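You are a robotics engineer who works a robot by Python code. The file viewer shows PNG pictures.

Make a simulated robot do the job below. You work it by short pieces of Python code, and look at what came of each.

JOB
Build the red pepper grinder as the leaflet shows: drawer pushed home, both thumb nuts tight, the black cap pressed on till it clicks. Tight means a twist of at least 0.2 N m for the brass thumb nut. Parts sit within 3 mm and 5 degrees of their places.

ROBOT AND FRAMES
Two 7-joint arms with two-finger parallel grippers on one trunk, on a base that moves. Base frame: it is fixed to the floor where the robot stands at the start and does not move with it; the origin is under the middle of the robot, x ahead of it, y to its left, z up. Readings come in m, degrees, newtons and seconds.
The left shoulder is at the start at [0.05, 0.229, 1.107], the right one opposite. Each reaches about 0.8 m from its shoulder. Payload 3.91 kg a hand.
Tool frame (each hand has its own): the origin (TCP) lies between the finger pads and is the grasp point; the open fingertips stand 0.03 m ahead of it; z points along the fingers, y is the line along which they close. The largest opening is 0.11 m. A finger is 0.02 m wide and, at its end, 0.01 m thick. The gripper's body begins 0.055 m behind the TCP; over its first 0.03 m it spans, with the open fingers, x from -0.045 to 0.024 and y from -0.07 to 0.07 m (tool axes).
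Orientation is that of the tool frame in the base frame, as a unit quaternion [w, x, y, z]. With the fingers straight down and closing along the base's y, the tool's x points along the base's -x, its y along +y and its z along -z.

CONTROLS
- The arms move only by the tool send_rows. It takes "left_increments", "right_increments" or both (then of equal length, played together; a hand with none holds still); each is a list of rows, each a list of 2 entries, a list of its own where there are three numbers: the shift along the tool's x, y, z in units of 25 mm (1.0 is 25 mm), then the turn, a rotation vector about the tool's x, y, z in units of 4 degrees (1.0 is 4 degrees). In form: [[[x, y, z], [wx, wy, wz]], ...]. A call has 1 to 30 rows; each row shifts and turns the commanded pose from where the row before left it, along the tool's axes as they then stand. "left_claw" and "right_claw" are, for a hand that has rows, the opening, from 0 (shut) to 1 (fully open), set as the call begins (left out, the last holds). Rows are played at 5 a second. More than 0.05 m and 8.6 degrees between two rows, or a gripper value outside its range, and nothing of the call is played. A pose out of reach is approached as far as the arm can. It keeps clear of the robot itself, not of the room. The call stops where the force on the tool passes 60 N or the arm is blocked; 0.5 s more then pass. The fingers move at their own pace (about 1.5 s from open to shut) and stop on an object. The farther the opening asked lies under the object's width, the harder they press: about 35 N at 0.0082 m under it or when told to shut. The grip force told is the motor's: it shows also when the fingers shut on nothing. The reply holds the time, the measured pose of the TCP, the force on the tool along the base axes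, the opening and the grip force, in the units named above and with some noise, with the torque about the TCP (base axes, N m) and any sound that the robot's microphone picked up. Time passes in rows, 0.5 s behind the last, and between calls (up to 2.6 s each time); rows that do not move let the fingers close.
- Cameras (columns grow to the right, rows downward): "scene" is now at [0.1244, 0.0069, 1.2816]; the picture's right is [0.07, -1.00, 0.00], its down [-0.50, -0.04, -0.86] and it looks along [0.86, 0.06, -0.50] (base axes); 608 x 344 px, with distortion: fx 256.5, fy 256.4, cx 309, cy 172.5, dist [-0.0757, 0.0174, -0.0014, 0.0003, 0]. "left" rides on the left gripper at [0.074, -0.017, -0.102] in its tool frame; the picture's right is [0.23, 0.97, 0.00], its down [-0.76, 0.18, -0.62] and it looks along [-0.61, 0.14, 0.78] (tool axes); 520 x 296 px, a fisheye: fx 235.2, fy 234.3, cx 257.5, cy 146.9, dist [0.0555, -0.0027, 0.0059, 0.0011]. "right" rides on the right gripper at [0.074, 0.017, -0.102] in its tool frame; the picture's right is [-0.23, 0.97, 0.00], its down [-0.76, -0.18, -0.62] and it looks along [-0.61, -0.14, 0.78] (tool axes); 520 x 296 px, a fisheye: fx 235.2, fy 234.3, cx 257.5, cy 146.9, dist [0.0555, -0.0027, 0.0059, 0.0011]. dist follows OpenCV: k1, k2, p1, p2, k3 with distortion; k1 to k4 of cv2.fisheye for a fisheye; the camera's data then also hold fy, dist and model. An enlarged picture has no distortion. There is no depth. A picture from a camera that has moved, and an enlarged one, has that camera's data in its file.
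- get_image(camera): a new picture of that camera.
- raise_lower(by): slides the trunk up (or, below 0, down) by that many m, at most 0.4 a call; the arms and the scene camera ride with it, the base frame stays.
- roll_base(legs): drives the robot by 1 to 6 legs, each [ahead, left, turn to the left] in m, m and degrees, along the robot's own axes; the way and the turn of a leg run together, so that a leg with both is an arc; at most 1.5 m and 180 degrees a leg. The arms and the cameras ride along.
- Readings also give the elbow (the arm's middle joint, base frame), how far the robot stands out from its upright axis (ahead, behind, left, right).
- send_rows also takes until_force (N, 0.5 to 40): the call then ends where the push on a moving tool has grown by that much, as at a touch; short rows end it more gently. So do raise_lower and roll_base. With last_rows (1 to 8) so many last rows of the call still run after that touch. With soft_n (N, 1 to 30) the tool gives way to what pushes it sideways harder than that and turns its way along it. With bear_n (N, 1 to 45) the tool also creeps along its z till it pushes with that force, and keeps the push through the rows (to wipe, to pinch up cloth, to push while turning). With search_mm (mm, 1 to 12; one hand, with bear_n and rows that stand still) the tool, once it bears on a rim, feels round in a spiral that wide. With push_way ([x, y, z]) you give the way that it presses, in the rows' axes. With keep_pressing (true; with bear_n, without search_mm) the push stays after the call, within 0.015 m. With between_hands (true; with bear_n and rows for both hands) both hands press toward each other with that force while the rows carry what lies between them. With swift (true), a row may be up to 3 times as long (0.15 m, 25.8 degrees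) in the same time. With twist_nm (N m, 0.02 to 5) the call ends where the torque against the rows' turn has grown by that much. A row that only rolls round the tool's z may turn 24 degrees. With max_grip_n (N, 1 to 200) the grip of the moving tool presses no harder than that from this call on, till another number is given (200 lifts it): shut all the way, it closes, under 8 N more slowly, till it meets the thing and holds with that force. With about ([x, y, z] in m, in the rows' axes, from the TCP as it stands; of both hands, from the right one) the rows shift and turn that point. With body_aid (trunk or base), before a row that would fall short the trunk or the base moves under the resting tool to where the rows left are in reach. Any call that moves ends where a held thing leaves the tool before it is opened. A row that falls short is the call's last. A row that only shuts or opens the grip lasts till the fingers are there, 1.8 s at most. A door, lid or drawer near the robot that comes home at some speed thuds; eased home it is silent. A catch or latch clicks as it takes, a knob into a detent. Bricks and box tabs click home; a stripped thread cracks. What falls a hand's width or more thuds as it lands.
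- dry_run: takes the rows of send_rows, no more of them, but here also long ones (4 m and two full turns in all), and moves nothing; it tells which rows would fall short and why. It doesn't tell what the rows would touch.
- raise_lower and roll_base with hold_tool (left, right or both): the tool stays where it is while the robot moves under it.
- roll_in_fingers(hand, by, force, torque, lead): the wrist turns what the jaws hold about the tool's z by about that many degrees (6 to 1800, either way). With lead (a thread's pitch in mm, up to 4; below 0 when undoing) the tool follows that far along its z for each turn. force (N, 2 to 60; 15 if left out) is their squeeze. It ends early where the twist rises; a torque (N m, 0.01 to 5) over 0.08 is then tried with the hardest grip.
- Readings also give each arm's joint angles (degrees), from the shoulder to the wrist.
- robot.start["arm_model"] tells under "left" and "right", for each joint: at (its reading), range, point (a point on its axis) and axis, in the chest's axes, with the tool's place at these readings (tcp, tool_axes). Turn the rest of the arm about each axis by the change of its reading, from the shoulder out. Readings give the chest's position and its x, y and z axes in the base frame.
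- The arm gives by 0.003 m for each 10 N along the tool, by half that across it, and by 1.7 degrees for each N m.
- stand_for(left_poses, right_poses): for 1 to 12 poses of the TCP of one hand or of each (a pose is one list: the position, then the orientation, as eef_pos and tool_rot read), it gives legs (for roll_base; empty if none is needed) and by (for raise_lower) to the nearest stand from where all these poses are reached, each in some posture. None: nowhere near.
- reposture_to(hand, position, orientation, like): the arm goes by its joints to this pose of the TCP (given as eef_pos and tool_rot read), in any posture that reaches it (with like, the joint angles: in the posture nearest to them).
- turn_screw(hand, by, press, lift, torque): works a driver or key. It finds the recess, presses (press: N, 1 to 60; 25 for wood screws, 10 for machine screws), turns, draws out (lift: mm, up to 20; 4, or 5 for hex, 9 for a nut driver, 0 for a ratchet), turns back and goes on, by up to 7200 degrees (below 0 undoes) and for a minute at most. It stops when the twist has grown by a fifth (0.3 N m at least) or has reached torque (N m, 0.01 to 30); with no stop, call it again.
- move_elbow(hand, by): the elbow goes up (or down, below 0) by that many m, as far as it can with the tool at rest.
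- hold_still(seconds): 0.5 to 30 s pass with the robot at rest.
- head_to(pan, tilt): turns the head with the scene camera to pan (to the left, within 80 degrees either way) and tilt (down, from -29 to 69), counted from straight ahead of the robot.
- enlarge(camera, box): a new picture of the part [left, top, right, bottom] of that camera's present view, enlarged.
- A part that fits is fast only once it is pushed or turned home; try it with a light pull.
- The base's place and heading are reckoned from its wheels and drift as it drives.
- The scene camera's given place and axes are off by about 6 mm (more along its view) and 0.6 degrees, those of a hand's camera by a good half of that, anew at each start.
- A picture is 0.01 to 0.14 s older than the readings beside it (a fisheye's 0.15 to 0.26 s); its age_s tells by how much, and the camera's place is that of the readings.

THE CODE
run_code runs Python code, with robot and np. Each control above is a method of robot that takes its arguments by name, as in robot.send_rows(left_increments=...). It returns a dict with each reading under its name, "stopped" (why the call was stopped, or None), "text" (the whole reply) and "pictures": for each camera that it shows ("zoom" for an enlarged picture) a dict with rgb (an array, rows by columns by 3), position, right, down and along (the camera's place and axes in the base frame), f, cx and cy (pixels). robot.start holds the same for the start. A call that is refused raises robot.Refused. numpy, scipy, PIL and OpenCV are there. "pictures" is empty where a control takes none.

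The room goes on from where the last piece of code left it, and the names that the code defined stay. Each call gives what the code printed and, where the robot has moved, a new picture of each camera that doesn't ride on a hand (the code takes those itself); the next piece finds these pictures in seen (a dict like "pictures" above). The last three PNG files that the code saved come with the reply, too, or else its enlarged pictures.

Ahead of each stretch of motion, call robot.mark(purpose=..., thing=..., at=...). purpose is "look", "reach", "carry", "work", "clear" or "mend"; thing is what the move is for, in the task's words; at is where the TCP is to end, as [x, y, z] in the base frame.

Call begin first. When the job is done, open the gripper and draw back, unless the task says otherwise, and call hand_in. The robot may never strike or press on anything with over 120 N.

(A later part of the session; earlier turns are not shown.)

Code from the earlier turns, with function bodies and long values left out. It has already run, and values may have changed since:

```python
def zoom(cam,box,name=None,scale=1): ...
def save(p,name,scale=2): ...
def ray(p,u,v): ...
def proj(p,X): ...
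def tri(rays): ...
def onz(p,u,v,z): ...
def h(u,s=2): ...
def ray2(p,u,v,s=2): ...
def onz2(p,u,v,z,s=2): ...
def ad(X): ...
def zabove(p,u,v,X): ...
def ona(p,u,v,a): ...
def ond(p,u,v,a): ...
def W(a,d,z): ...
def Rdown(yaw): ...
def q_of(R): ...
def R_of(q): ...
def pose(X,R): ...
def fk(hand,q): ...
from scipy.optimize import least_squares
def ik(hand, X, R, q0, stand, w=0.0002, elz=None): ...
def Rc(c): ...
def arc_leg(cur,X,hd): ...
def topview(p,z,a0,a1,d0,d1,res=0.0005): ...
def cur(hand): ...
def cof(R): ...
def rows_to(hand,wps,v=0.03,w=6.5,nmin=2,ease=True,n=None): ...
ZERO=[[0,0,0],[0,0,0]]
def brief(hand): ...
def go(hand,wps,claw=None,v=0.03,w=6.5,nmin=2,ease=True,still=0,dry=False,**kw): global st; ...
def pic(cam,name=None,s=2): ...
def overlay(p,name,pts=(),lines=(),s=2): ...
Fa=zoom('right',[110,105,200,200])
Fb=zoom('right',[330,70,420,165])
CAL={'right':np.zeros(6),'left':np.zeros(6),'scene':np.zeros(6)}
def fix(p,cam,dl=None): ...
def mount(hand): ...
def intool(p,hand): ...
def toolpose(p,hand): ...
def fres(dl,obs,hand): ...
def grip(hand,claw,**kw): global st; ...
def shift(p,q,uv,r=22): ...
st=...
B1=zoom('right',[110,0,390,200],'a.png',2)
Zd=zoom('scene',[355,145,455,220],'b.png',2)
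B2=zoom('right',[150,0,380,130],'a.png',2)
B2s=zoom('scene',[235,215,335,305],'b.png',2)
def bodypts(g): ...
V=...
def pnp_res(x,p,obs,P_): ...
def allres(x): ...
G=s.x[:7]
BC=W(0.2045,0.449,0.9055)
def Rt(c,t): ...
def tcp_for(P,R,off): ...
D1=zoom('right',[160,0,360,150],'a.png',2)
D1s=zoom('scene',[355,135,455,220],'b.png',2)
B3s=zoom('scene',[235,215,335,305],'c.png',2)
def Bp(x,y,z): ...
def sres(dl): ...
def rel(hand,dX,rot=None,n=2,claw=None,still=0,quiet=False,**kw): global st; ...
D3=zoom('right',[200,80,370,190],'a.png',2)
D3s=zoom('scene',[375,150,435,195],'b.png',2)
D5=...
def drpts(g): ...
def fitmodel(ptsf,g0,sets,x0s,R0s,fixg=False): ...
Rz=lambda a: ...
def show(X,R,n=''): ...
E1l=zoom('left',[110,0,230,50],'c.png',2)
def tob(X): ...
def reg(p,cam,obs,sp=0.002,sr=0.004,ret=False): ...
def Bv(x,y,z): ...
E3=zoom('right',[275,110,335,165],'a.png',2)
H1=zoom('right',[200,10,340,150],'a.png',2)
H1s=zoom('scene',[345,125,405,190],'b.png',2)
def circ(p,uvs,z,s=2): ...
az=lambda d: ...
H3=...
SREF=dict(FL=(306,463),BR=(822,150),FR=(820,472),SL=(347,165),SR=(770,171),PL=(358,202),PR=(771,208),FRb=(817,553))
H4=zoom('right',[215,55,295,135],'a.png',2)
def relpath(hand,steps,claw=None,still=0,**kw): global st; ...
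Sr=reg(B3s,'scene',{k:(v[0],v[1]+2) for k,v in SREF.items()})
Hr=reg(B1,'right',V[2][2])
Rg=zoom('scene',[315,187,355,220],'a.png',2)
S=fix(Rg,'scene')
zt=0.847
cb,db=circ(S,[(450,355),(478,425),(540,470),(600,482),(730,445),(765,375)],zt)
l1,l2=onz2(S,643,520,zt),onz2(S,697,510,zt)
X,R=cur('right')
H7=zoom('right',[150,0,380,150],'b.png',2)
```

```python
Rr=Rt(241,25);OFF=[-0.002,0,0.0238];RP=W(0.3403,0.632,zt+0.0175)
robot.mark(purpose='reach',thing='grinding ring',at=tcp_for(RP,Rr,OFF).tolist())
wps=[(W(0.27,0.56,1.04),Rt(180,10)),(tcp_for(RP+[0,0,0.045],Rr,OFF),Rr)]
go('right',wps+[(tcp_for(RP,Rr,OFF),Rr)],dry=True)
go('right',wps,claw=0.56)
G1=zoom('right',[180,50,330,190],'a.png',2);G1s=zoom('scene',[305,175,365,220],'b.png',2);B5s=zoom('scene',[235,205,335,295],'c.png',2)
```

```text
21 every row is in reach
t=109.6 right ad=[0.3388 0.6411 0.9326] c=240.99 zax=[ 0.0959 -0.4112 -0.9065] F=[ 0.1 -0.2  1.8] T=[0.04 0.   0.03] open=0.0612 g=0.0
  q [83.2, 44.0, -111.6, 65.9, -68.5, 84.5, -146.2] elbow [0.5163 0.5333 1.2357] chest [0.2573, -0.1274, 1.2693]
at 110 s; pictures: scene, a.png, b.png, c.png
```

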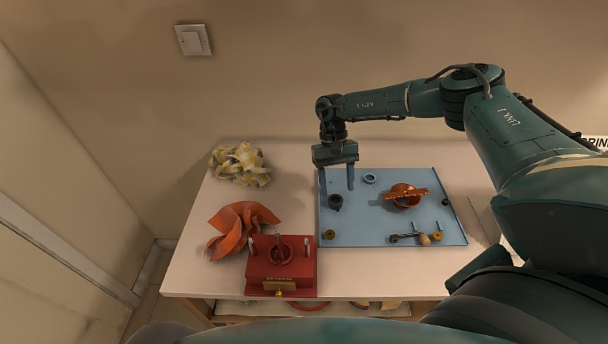

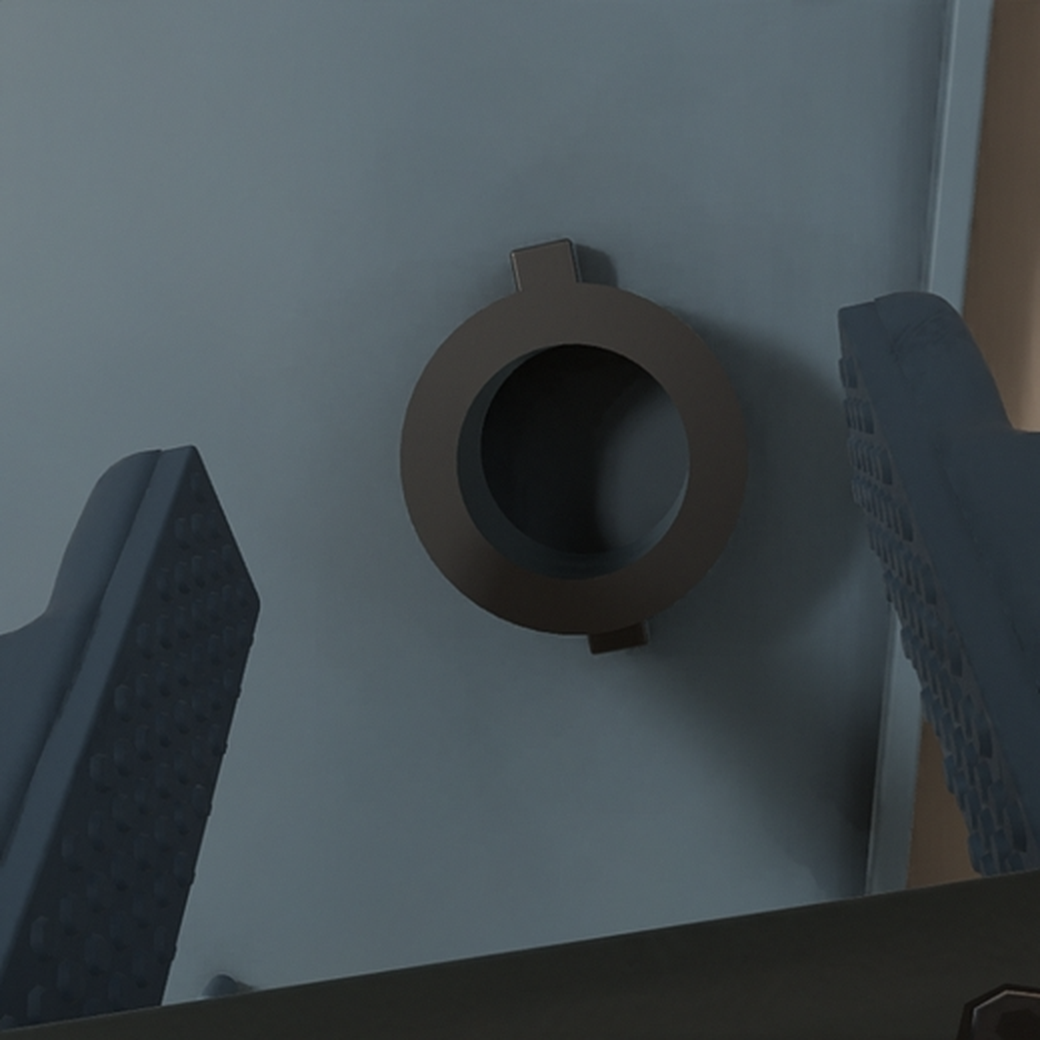

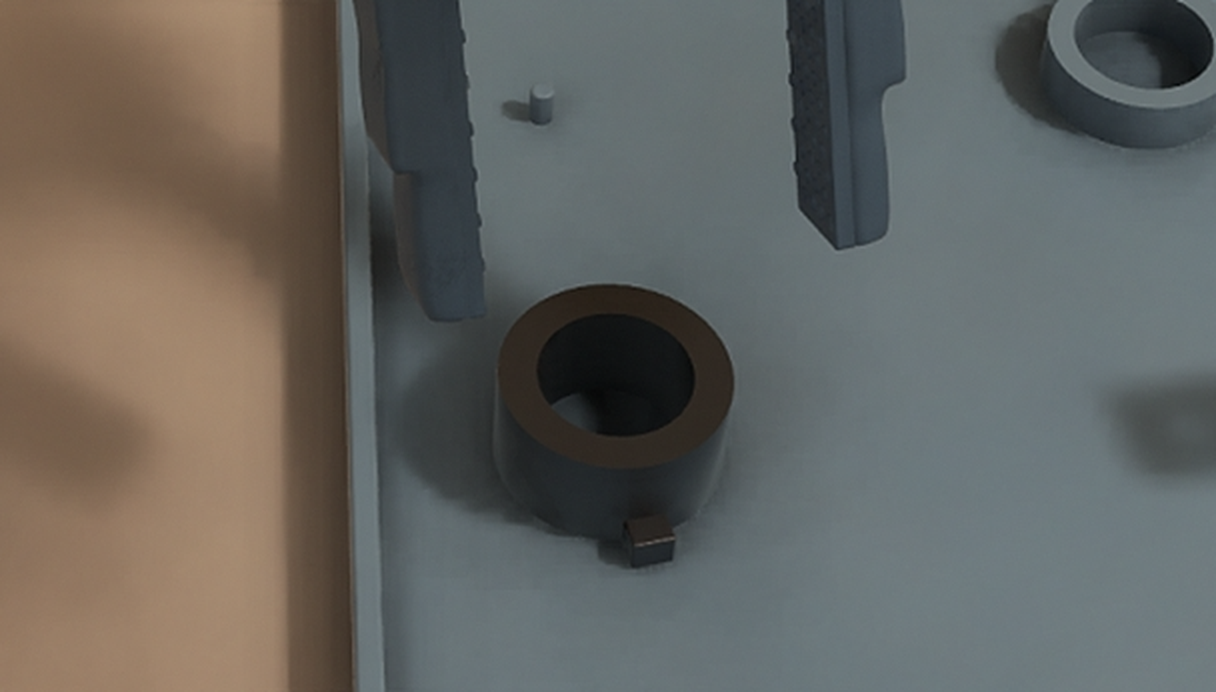

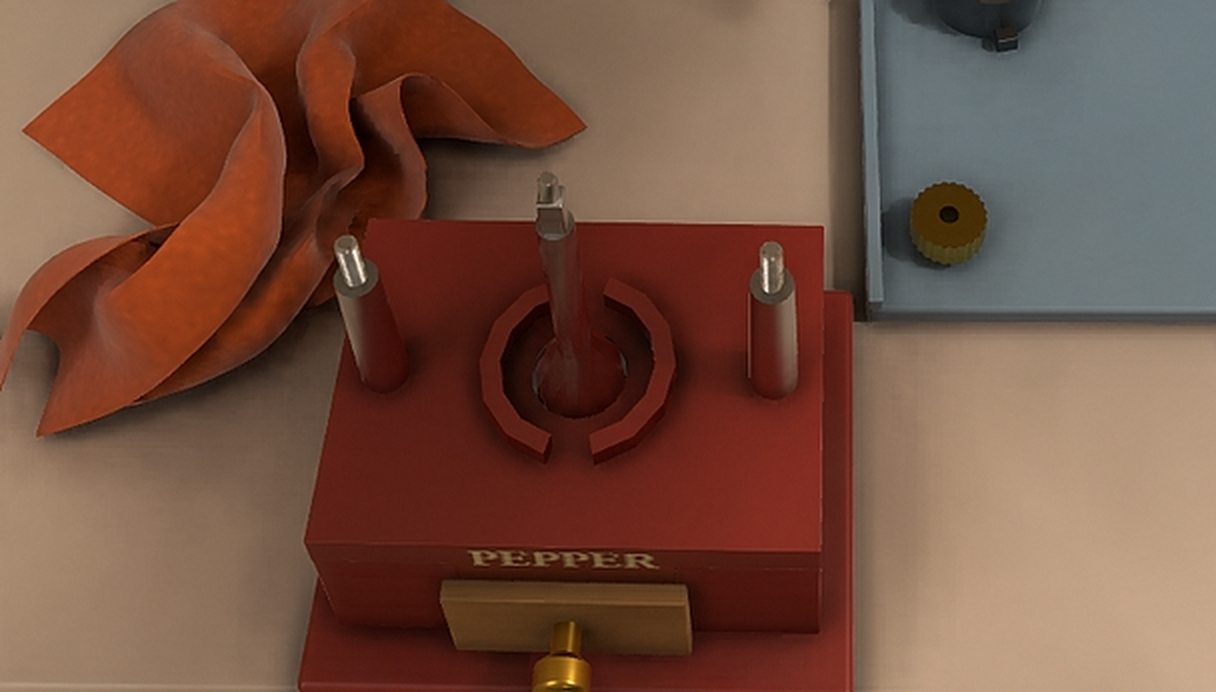

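```python
A=fix(G1,'right');Xc,Rcam=toolpose(G1,'right');show(Xc,Rcam)
ct,dt=circ(A,[(400,458),(749,460),(575,281),(575,634)],0.869);print(ad(ct),dt)
l=[onz2(A,*uv,zt+.0062) for uv in [(510,251),(573,237),(650,644),(591,655)]];la=az(l[0]+l[1]-l[2]-l[3])%360;print(la,ad(np.mean(l,0)))
S=fix(G1s,'scene');X_,e=tri([ray2(A,574,459),ray2(S,616,375)]);print(ad(X_),e)
print([(proj(S,Xc+Rcam.apply(p))+.5)*2 for p in ([.01,.0306,.03],[.01,-.0306,.03],[-.01,-.0306,.03])])
Hr=reg(H7,'right',dict(FL=(195,248),BL=(619,111),BR=(682,677),SL=(395,291),SR=(530,803),PL=(402,278)))
Sr=reg(B5s,'scene',dict(FL=(304,542),BL=(370,218),BR=(823,226),FR=(821,551),SL=(345,242),SR=(771,248)))
X_,e=tri([ray2(Hr,478,661),ray2(Sr,547,179)]);print('shaft top',tob(X_),e)
X_,e=tri([ray2(Hr,478,612),ray2(Sr,556,222)]);print('shaft shoulder',tob(X_),e)
```

```text
[0.3366 0.642  0.933 ] yaw 240.88 up [ 0.0957 -0.4109 -0.9067]
[0.338  0.6323 0.869 ] 0.04249064837660636
240.93774998276865 [0.3379 0.6323 0.8532]
[0.3392 0.6318 0.8686] [1.33, 1.33]
[array([470.5187, 303.0821]), array([812.6017, 239.9379]), array([774.3343, 196.1818])]
reg right [-0.0006 -0.0014  0.0022 -0.0057  0.0042  0.0011] 1.4
reg scene [-0.0006 -0.0011 -0.0007 -0.0018  0.0018  0.0019] 1.2
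shaft top [0.0002 0.0005 0.1016] [0.06, 0.06]
shaft shoulder [0.0002 0.0009 0.0804] [0.3, 0.3]
at 110 s; pictures: none, as the robot has not moved
```

```python
FO=[(Fa,.1099,(748,132),1,-1),(Fa,.1099,(867,357),-1,-1),(Fb,.1099,(126,205),1,1),(Fb,.1099,(123,459),-1,1),
(G1,.0612,(192,445),1,-1),(G1,.0612,(260,602),-1,-1),(G1,.0612,(838,309),1,1),(H1,.0401,(181,727),1,-1),(H1,.0401,(608,637),1,1),
(D3,.0441,(107,344),1,-1),(D3,.0441,(161,497),-1,-1),(D3,.0441,(526,254),1,1),(D5,.0138,(241,314),1,-1),(D5,.0138,(384,283),1,1),(H4,.0091,(386,574),1,-1),(H4,.0091,(598,524),1,1)]
def fres2(x,FO=FO,hand='right'):
    r=[]
    for p,o,uv,sx,sy in FO:
        o_,d=ray2(fix(intool(p,hand),hand,x[:6]),*uv);r+=list(np.cross(np.array([sx*x[7],sy*(o/2+x[6]),.03])-o_,d)/0.00015)
    return np.r_[r,x[:3]/.003,x[3:6]/.006]
s=least_squares(fres2,np.r_[CAL['right'],0,.01],x_scale=.001);print(s.x,CAL['right'],np.abs(s.fun).max(),s.fun.std())
old=CAL['right'].copy();CAL['right']=s.x[:6];FE=s.x[6:]
for cal in (old,CAL['right']):
    A=fix(G1,'right',cal);print(ad(circ(A,[(400,458),(749,460),(575,281),(575,634)],0.869)[0]),fix(intool(G1,'right'),'right',cal)['position'])
```

```text
[ 0.0007  0.0018  0.0011  0.0012  0.0023 -0.0013  0.001   0.0098] [ 0.0005  0.0016  0.0035  0.001   0.0035 -0.0019] 6.634004630798515 1.223363922205606
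[0.338  0.6323 0.869 ] [ 0.0706  0.0167 -0.1002]
[0.3379 0.6321 0.869 ] [ 0.0718  0.0172 -0.1022]
at 110 s; pictures: none, as the robot has not moved
```

```python
P_=bodypts(G);xs=[]
for p,o in [(B1,V[2][2]),(B2,V[3][2]),(H3,dict(FL=(169,233),BL=(669,84),BR=(722,707),SL=(391,313),PL=(404,288))),(H7,dict(FL=(195,248),BL=(619,111),BR=(682,677),SL=(395,291),SR=(530,803),PL=(402,278))),(E3,dict(FL=(960,655),FLb=(793,476),FRb=(50,617)))]:
    s=least_squares(lambda x:np.r_[pnp_res(x,fix(p,'right'),o,P_),x[3:]/0.01],np.r_[BC,0,0,0],x_scale=.001);print(ad(s.x[:3]),np.degrees(ad(s.x[3:])));xs.append(s.x[:3])
BC=np.mean(xs,0);print(ad(BC))
def tip(p,o,sx,sy,hand='right'):
    X,R=toolpose(p,hand);return X+R.apply([sx*.0098,sy*(o/2+.001),.03])
SOBS=[(B2s,uv,Bp(*P_[k])) for k,uv in V[4][2].items() if k[0]!='O']
SOBS+=[(D1s,(510,179),tip(D1,.0441,1,1)),(D1s,(564,187),tip(D1,.0441,-1,1)),(G1s,(484,315),tip(G1,.0612,1,1)),(G1s,(838,249),tip(G1,.0612,1,-1)),(G1s,(799,207),tip(G1,.0612,-1,-1)),(H1s,(584,181),tip(H1,.0401,1,1)),(D3s,(323,315),tip(D3,.0441,1,1))]
SRAY=[(D1s,(581,349),ray2(fix(D1,'right'),359,746)),(D1s,(507,319),ray2(fix(D1,'right'),523,608)),(B2s,(947,138),ray2(fix(B2,'right'),777,786))]
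s=least_squares(sres,CAL['scene'],x_scale=.001);print(s.x,(s.fun[-30:-9]*.5).round(1).reshape(-1,3));CAL['scene']=s.x
CAL['left']=reg(E1l,'left',dict(FL=(637,568),BL=(492,803),BR=(75,481),SL=(436,707),SR=(38,389)),0.004,0.007,ret=True)
X_,e=tri([ray2(fix(G1,'right'),574,459),ray2(fix(G1s,'scene'),616,375)]);print(ad(X_),e)
X_,e=tri([ray2(fix(G1,'right'),573,237),ray2(fix(G1s,'scene'),634,545)]);print('lug top',ad(X_),e)
X_,e=tri([ray2(fix(B2s,'scene'),947,138),ray2(fix(B2,'right'),777,786)]);print('nut1 top',ad(X_),e)
```

```text
[0.2035 0.4496 0.9071] [0.0525 0.207  0.1439]
[0.2027 0.449  0.9078] [ 0.0766  0.2136 -0.0786]
[0.2025 0.4491 0.903 ] [0.0897 0.4233 0.0616]
[0.2014 0.4493 0.9098] [-0.2083  0.4886 -0.0935]
[0.1566 0.71   0.4387] [ -7.3685 -12.6734  -7.6328]
[0.1934 0.5014 0.8133]
[-0.0381  0.0601  0.033   0.0866  0.0483 -0.0037] [[ 0.9  0.5  1.5]
 [ 0.2 -0.2  0.1]
 [-3.   4.8  0.6]
 [-1.9  5.5  1.3]
 [-1.9  4.1  0.6]
 [-2.2  4.1 -0.1]
 [ 1.6 -4.1 -0.2]]
reg left [-0.0276 -0.0207  0.0921 -0.0057  0.0077  0.0012] 3.8
[0.3374 0.6317 0.8693] [0.37, 0.37]
lug top [0.3387 0.6049 0.8559] [0.72, 0.72]
nut1 top [0.3114 0.5257 0.8682] [1.63, 1.63]
at 110 s; pictures: none, as the robot has not moved
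```

```python
BC=np.mean(xs[:4],0);BC[2]=0.9075;print(ad(BC))
SOBS=[(B2s,uv,Bp(*P_[k])) for k,uv in V[4][2].items() if k[0]!='O']+SOBS[-7:]
s=least_squares(sres,np.zeros(6),x_scale=.001);print(s.x,(s.fun[-30:-9]*.5).round(1).reshape(-1,3));CAL['scene']=s.x
CAL['left']=np.zeros(6)
CAL['left']=reg(E1l,'left',dict(FL=(637,568),BL=(492,803),BR=(75,481),SL=(436,707),SR=(38,389)),0.004,0.007,ret=True)
X_,e=tri([ray2(fix(G1,'right'),574,459),ray2(fix(G1s,'scene'),616,375)]);print(ad(X_),e)
X_,e=tri([ray2(fix(G1,'right'),573,237),ray2(fix(G1s,'scene'),634,545)]);print('lug top',ad(X_),e)
X_,e=tri([ray2(fix(B2s,'scene'),947,138),ray2(fix(B2,'right'),777,786)]);print('nut1 top',ad(X_),e)
```

```text
[0.2025 0.4493 0.9075]
[-0.0004  0.0003 -0.0029  0.0042 -0.0099 -0.0025] [[ 1.3  0.5  1.7]
 [ 0.3  0.2  0.4]
 [-1.3 -0.3 -1. ]
 [-1.4 -0.5 -1.3]
 [-1.4 -0.3 -1.2]
 [ 0.  -0.5 -0.3]
 [ 0.3  0.1  0.4]]
reg left [ 0.0024  0.0052 -0.0075  0.0087 -0.0043  0.0092] 1.2
[0.3381 0.6315 0.8708] [0.48, 0.48]
lug top [0.34   0.6047 0.8558] [0.62, 0.62]
nut1 top [0.3169 0.5283 0.8628] [0.17, 0.17]
at 110 s; pictures: none, as the robot has not moved
```

```python
zt=0.849
def campose(hand): return toolpose(robot.get_image(camera=hand)['pictures'][hand],hand)
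Xc,Rcam=campose('right');RP=W(0.338,0.632,zt+0.0172)
dX=tcp_for(RP,Rcam,OFF)-Xc;print(ad(dX))
X,R=cur('right');go('right',[(X+dX,R)],v=0.012)
if np.linalg.norm(st['right_contact_force'])<3:
    grip('right',0)
    G2=zoom('right',[180,50,330,190],'a.png',2);G2s=zoom('scene',[305,175,365,220],'b.png',2);stG=st
```

```text
[-0.0005 -0.002  -0.0444]
t=111.0 right ad=[0.3381 0.6404 0.8883] c=240.90 zax=[ 0.0949 -0.4132 -0.9057] F=[-0.5 -0.3 -0.5] T=[-0.01 -0.02 -0.03] open=0.0612 g=0.1
  q [78.9, 40.7, -113.7, 60.7, -67.3, 80.0, -149.0] elbow [0.4993 0.5314 1.2126] chest [0.2574, -0.1274, 1.2686]
t=112.4 right ad=[0.3379 0.6403 0.8884] c=240.86 zax=[ 0.0928 -0.4124 -0.9063] F=[-0.2  0.2  0.9] T=[-0.02 -0.01 -0.02] open=0.042 g=34.8
  q [78.9, 40.7, -113.7, 60.7, -67.3, 80.1, -149.0] elbow [0.4993 0.5314 1.2126] chest [0.2574, -0.1274, 1.2686]
at 112 s; pictures: scene, a.png, b.png
```

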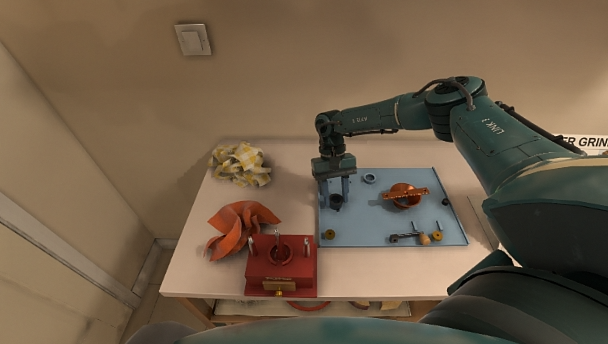

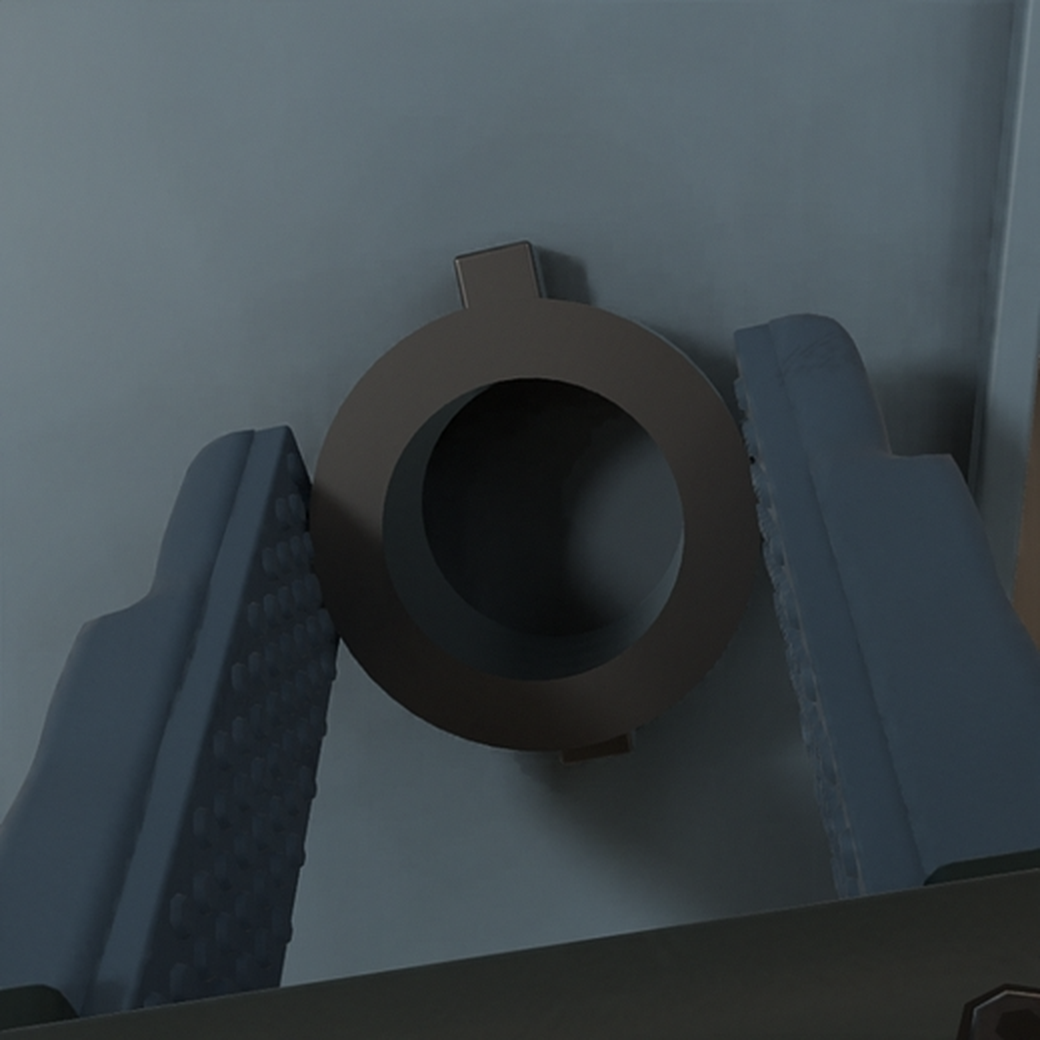

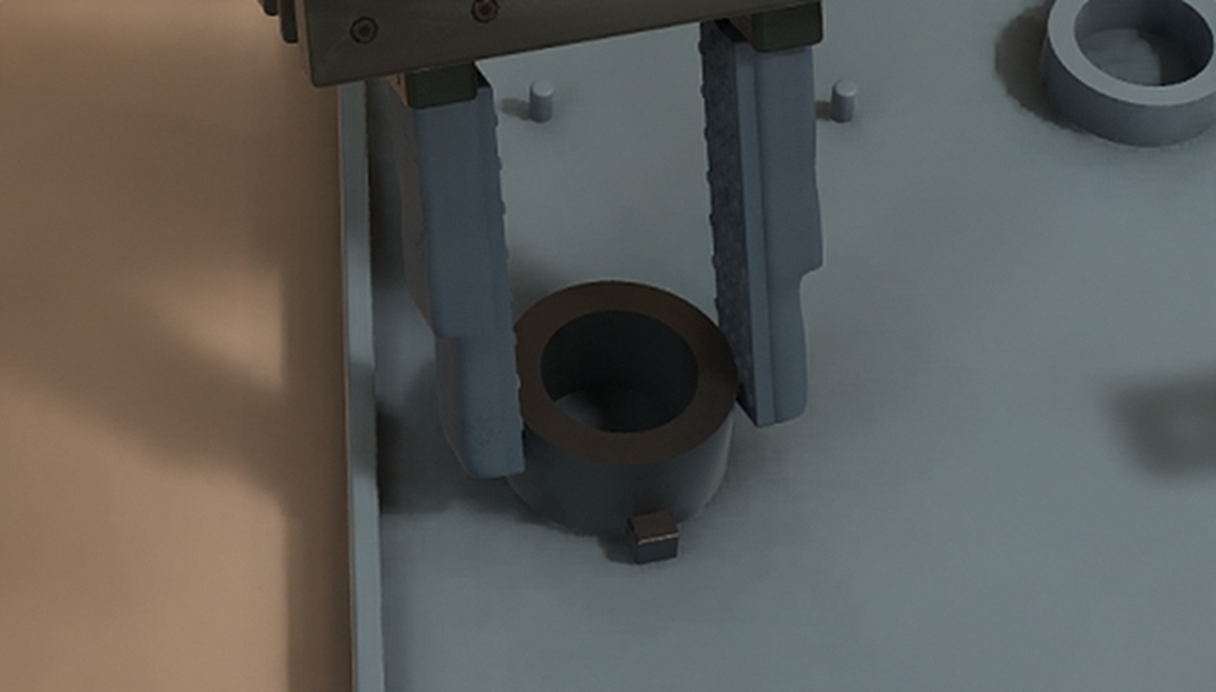

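```python
Xc,Rcam=toolpose(G2,'right');A=fix(G2,'right')
ct,dt=circ(A,[(309,525),(761,530),(535,297),(535,751)],0.871);print(ad(ct),dt)
l=[onz2(A,*uv,zt+.0062) for uv in [(454,257),(531,239),(634,751),(562,765)]];la=az(l[0]+l[1]-l[2]-l[3])%360;print(la,cof(Rcam),ad(np.mean(l,0)))
RO=Rcam.inv().apply(np.r_[ct[:2],zt]-Xc);print(RO)
X,R=cur('right');Rp=Rz(226.8-la)*R
T1=tcp_for(Bp(0,0,0.135),Rp,RO);T2=tcp_for(Bp(0,0,0.112),Rp,RO)
robot.mark(purpose='carry',thing='grinding ring',at=tcp_for(Bp(0,0,0),Rp,RO).tolist())
go('right',[(X+W(0,0,0.05),R),(T1+W(0.03,0.04,0),Rp),(T1+[0,0,-0.008],Rp),(T2,Rp)],v=0.025)
G3=zoom('right',[130,20,390,200],'a.png',1.5)
```

```text
[0.3395 0.6318 0.871 ] 0.042816907973760636
241.02589447455057 240.77115852549687 [0.3395 0.6317 0.8552]
[-0.0104  0.0001  0.0396]
t=116.1 right ad=[0.2027 0.4552 1.0592] c=227.07 zax=[-0.0098 -0.4222 -0.9064] F=[ 0.9  0.5 -1. ] T=[0.01 0.02 0.01] open=0.042 g=34.8
  q [99.8, 40.5, -108.8, 107.1, -60.7, 75.2, -91.0] elbow [0.4986 0.5357 1.3052] chest [0.2574, -0.1264, 1.267]
at 116 s; pictures: scene, a.png
```

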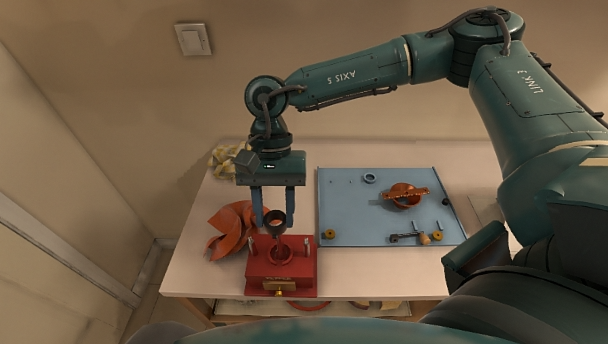

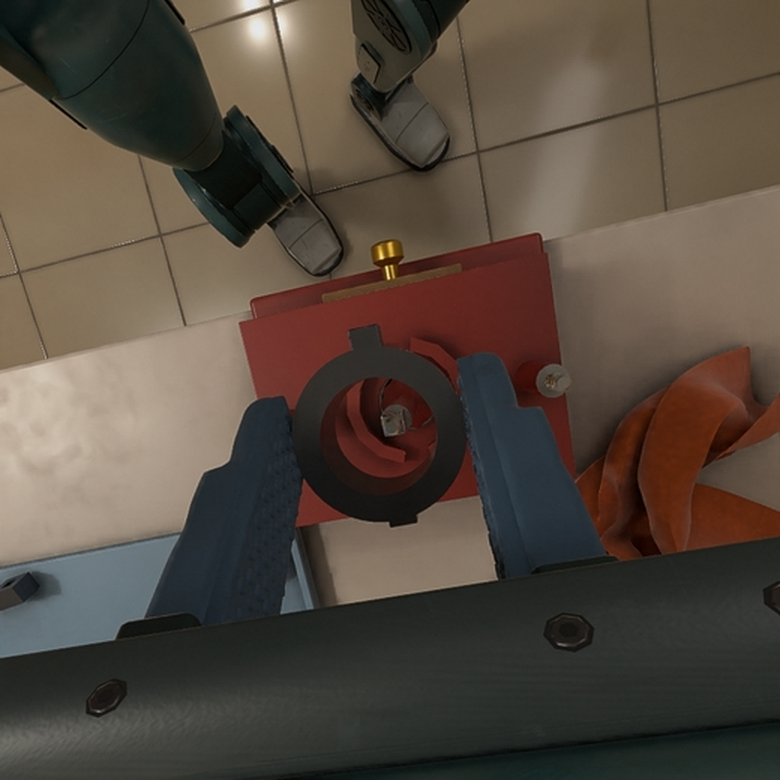

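```python
Xc,Rcam=toolpose(G3,'right');A=fix(G3,'right');tp=onz2(A,396,422,BC[2]+.1016,1.5);rb=Xc+Rcam.apply(RO);print(tob(tp),tob(rb))
dX=tp-rb;dX[2]=-0.100
X,R=cur('right');go('right',[(X+dX*[1,1,.15],R),(X+dX,R)],v=0.014)
G4=zoom('right',[140,10,400,200],'a.png',2);G4s=zoom('scene',[240,220,325,290],'b.png',2)
```

```text
[-0.0014 -0.0011  0.1016] [ 0.0007 -0.001   0.1117]
t=118.4 right ad=[0.2028 0.4537 0.9582] c=227.07 zax=[-0.0098 -0.4222 -0.9064] F=[ 0.3  1.  -1.9] T=[-0.01 -0.01  0.02] open=0.042 g=34.6
  q [89.4, 36.9, -114.3, 101.7, -68.5, 65.6, -94.6] elbow [0.4754 0.5415 1.2529] chest [0.2568, -0.126, 1.2649]
at 118 s; pictures: scene, a.png, b.png
```

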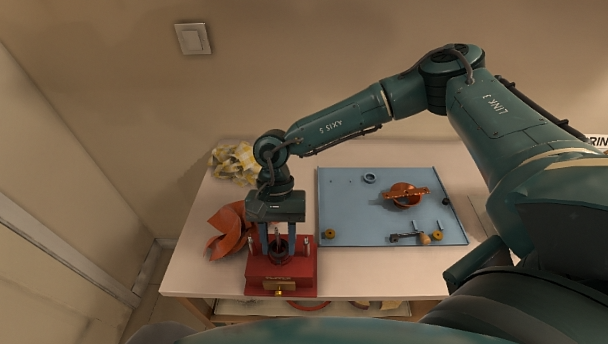

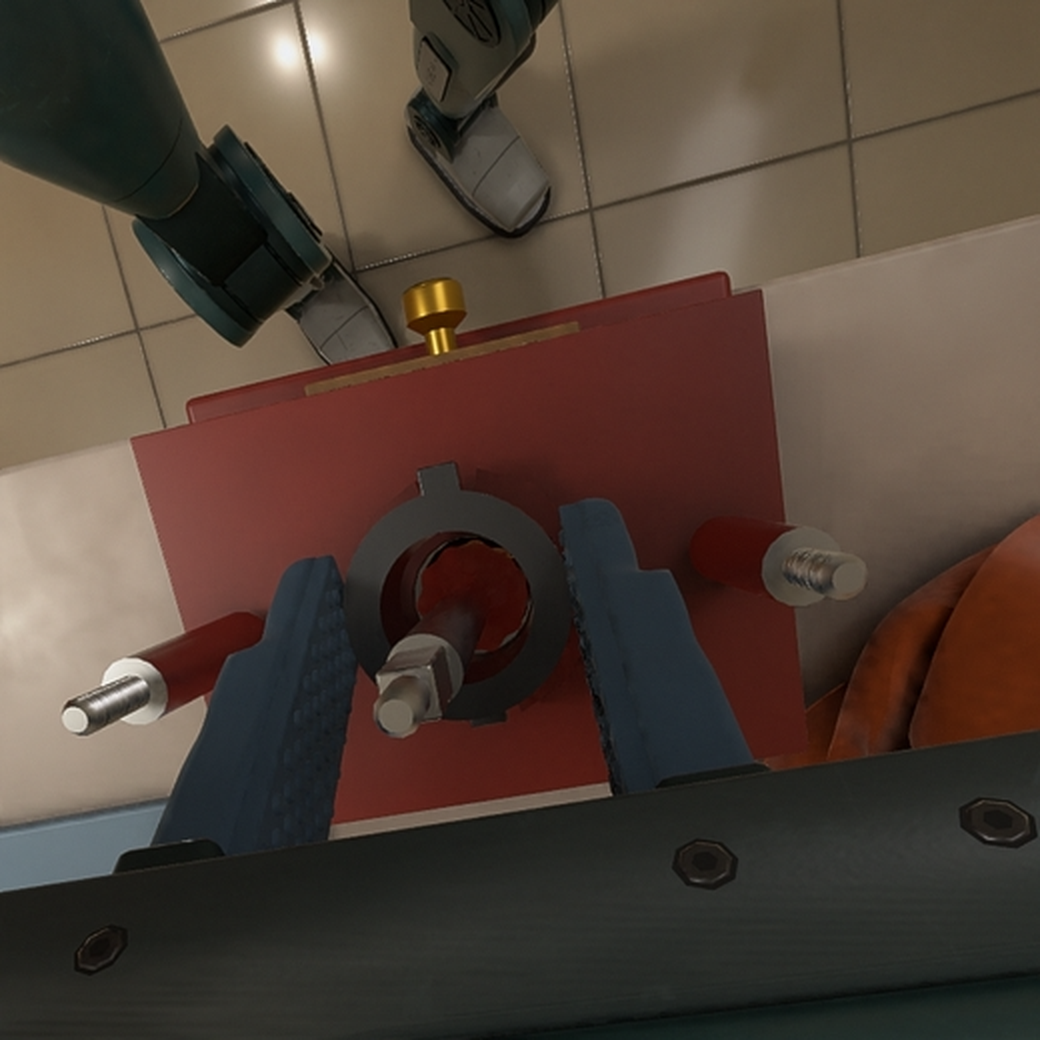

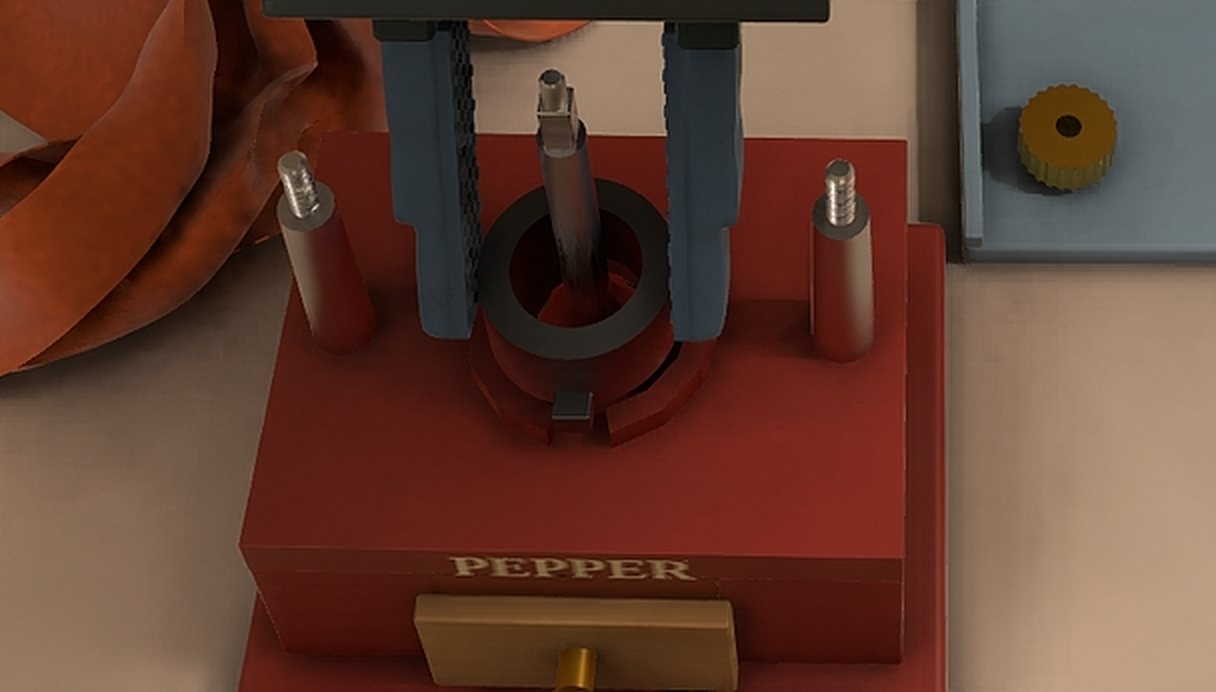

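```python
Hr=reg(G4,'right',dict(FR=(130,438),FL=(762,289),BL=(807,750),SL=(848,579),SR=(75,720)))
Sr=reg(G4s,'scene',dict(FL=(239,545),BL=(322,132),BR=(908,140),FR=(905,558),SL=(293,160),SR=(840,168)))
for z in (0.031,0.033,0.035):
    c1,d1=circ(Hr,[(381,607),(533,607),(457,531),(490,674)],BC[2]+z);c2,d2=circ(Sr,[(509,268),(642,260),(572,328),(620,215)],BC[2]+z);print(tob(c1),round(d1,4),tob(c2),round(d2,4))
l=[onz2(Hr,*uv,BC[2]+.017) for uv in [(416,470),(455,461),(507,720),(471,727)]];print(az(l[0]+l[1]-l[2]-l[3])%360,tob(np.mean(l,0)),tob((l[0]+l[1])/2))
print(tob(onz2(Sr,571,420,BC[2]+.017)),tob(onz2(Sr,550,445,BC[2])),tob(onz2(Sr,612,447,BC[2])))
```

```text
reg right [-0.002   0.0012 -0.0032 -0.0077  0.0021 -0.0011] 0.8
reg scene [-0.0009 -0.0008 -0.001  -0.0009  0.0024  0.0011] 1.7
[ 0.0004 -0.0014  0.031 ] 0.0292 [-0.0014 -0.0008  0.031 ] 0.0291
[ 0.0001 -0.0016  0.033 ] 0.0288 [-0.0011 -0.0019  0.033 ] 0.029
[-0.0001 -0.0018  0.035 ] 0.0284 [-0.0008 -0.003   0.035 ] 0.0288
227.24550404581566 [ 0.0003 -0.0012  0.017 ] [ 0.0005 -0.0288  0.017 ]
[-0.0007 -0.0292  0.017 ] [-0.007  -0.0269  0.    ] [ 0.0065 -0.0271  0.    ]
at 118 s; pictures: none, as the robot has not moved
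```

```python
z0=cur('right')[0][2]
relpath('right',[(Bv(0.0003,0.0015,-0.001),2),(Bv(0,0,-0.018),9)],until_force=5)
print(cur('right')[0][2]-z0)
G5=zoom('right',[140,10,400,200],'a.png',2);G5s=zoom('scene',[240,220,325,290],'b.png',2)
```

```text
t=120.7 right ad=[0.201  0.4566 0.9495] c=227.06 zax=[-0.009  -0.4206 -0.9072] F=[-0.   0.4  0. ] T=[-0.05 -0.03 -0.01] open=0.042 g=35.4
  q [88.2, 36.7, -114.4, 100.6, -69.1, 65.2, -95.5] elbow [0.4759 0.5355 1.2508] chest [0.2567, -0.1262, 1.2649]
   ["stopped in row 9 (right hand): the force on the tool changed by as much as was asked; the commanded pose now lies on the row's line, as far along as the tool got"]
-0.008700000000000041
at 121 s; pictures: scene, a.png, b.png
```

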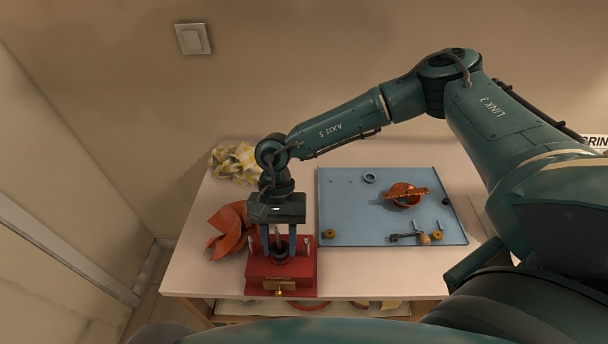

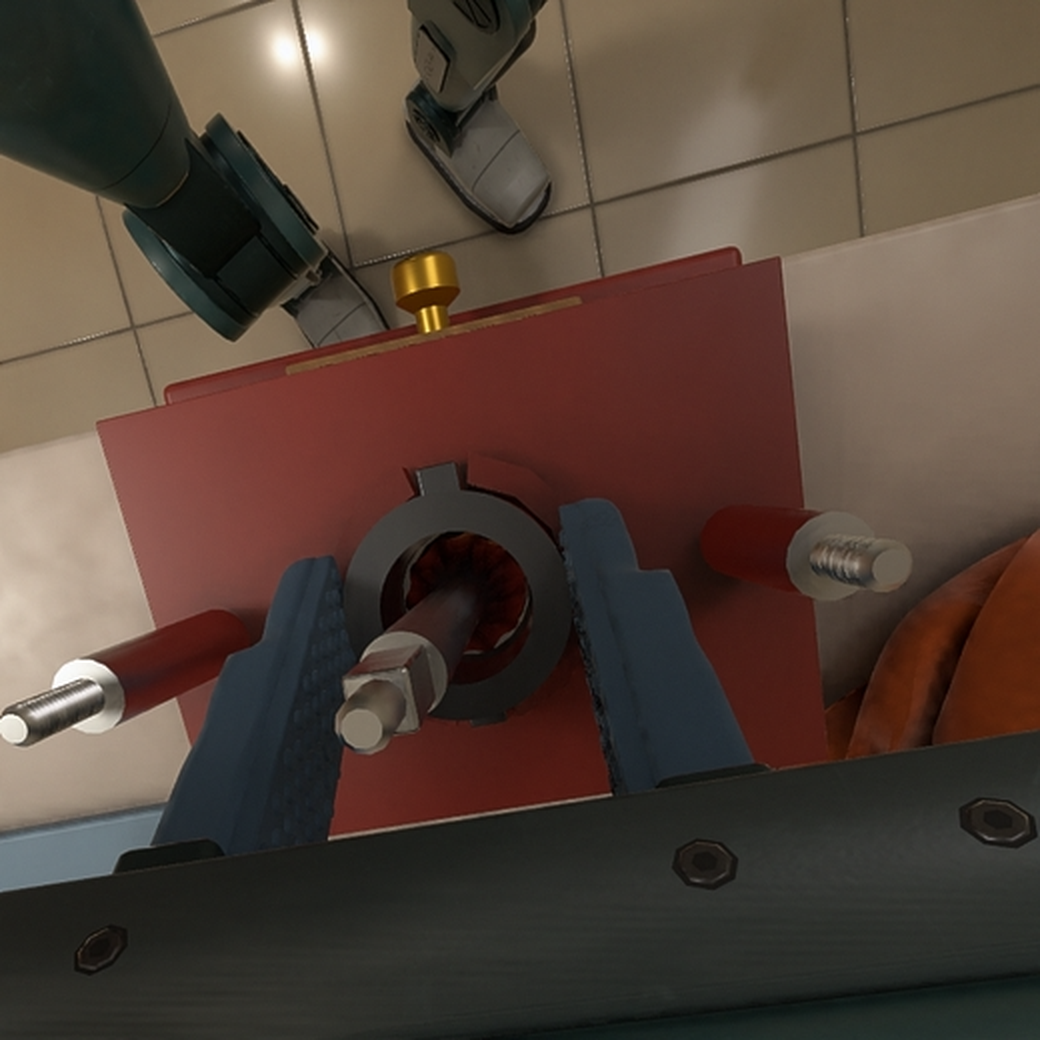

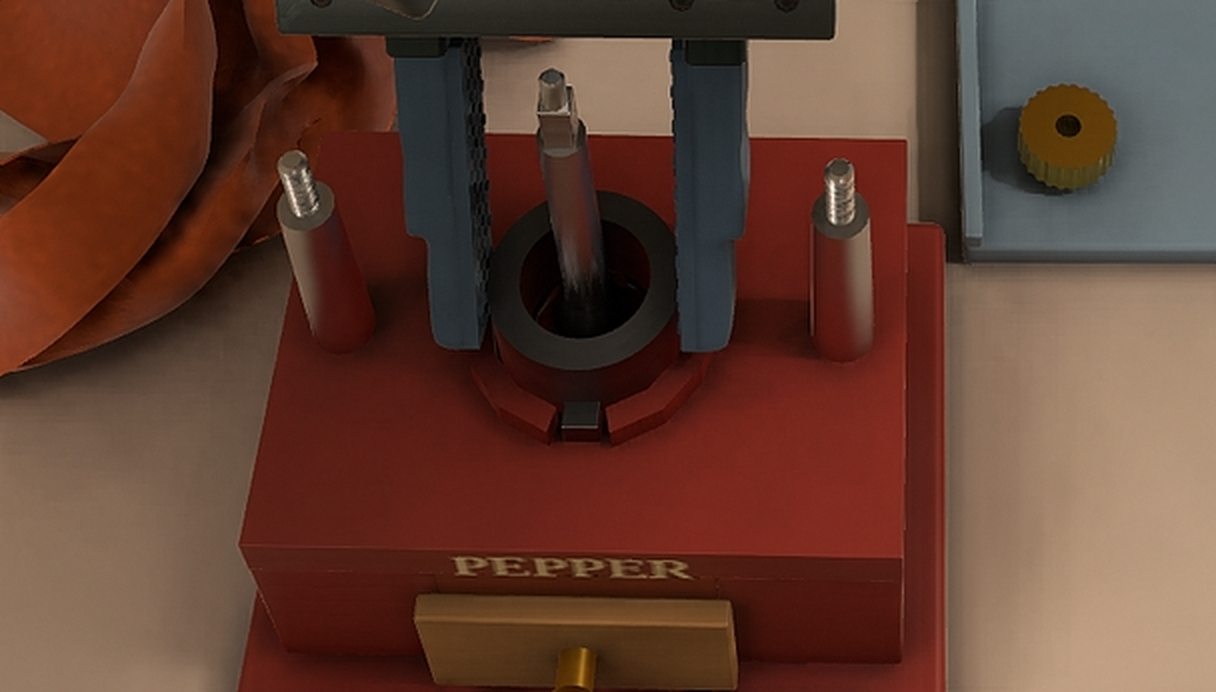

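```python
S=fix(Zd,'scene');A=fix(D1,'right')
X_,e=tri([ray2(S,607,439),ray2(A,14,774)]);print(ad(X_),e)
for z in (0.885,0.890):
    h1,h2=onz2(S,429,462,z),onz2(S,781,417,z);print(ad(h1),ad(h2),np.linalg.norm(h1-h2),az(h1-h2),ad(onz2(S,607,439,z)))
HC=onz2(S,607,439,0.888);hyaw=az(h1-h2)
X,R=cur('right')
robot.mark(purpose='clear',thing='grinding ring',at=(X+Bv(0,0.05,0.07)).tolist())
grip('right',0.47)
robot.mark(purpose='reach',thing='hopper',at=(HC+[0,0,0.021]).tolist())
go('right',[(X+Bv(0,0.012,0.025),R),(X+Bv(0.0,0.06,0.07),R),(W(0.38,0.60,1.02),Rt(185,10)),(HC+[0,0,0.065],Rc(hyaw))])
J1=zoom('right',[140,0,400,190],'a.png',2);J1s=zoom('scene',[370,160,450,220],'b.png',2);B6s=zoom('scene',[240,220,325,290],'c.png',2)
```

```text
[0.5299 0.6334 0.8921] [0.32, 0.32]
[0.4775 0.6311 0.885 ] [0.5897 0.6476 0.885 ] 0.1133689246295331 146.94931519452925 [0.5338 0.6395 0.885 ]
[0.4755 0.6269 0.89  ] [0.5867 0.6433 0.89  ] 0.11231401680490423 146.94931519452922 [0.5313 0.6352 0.89  ]
t=121.4 right ad=[0.2003 0.4567 0.9495] c=227.06 zax=[-0.009  -0.4206 -0.9072] F=[-0.1 -0.2  0.5] T=[0.01 0.01 0.01] open=0.0515 g=0.1
  q [88.1, 36.6, -114.4, 100.4, -69.1, 65.2, -95.5] elbow [0.4753 0.5374 1.2486] chest [0.2567, -0.1261, 1.2649]
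t=125.6 right ad=[0.5341 0.6343 0.9524] c=146.65 zax=[-0.0027  0.001  -1.    ] F=[-0.2  0.5  0.5] T=[ 0.   -0.04 -0.05] open=0.0515 g=0.0
  q [97.7, 85.8, -120.9, 97.9, -92.7, 66.8, -56.6] elbow [0.7045 0.4166 1.2592] chest [0.2568, -0.1261, 1.2645]
at 126 s; pictures: scene, a.png, b.png, c.png
```

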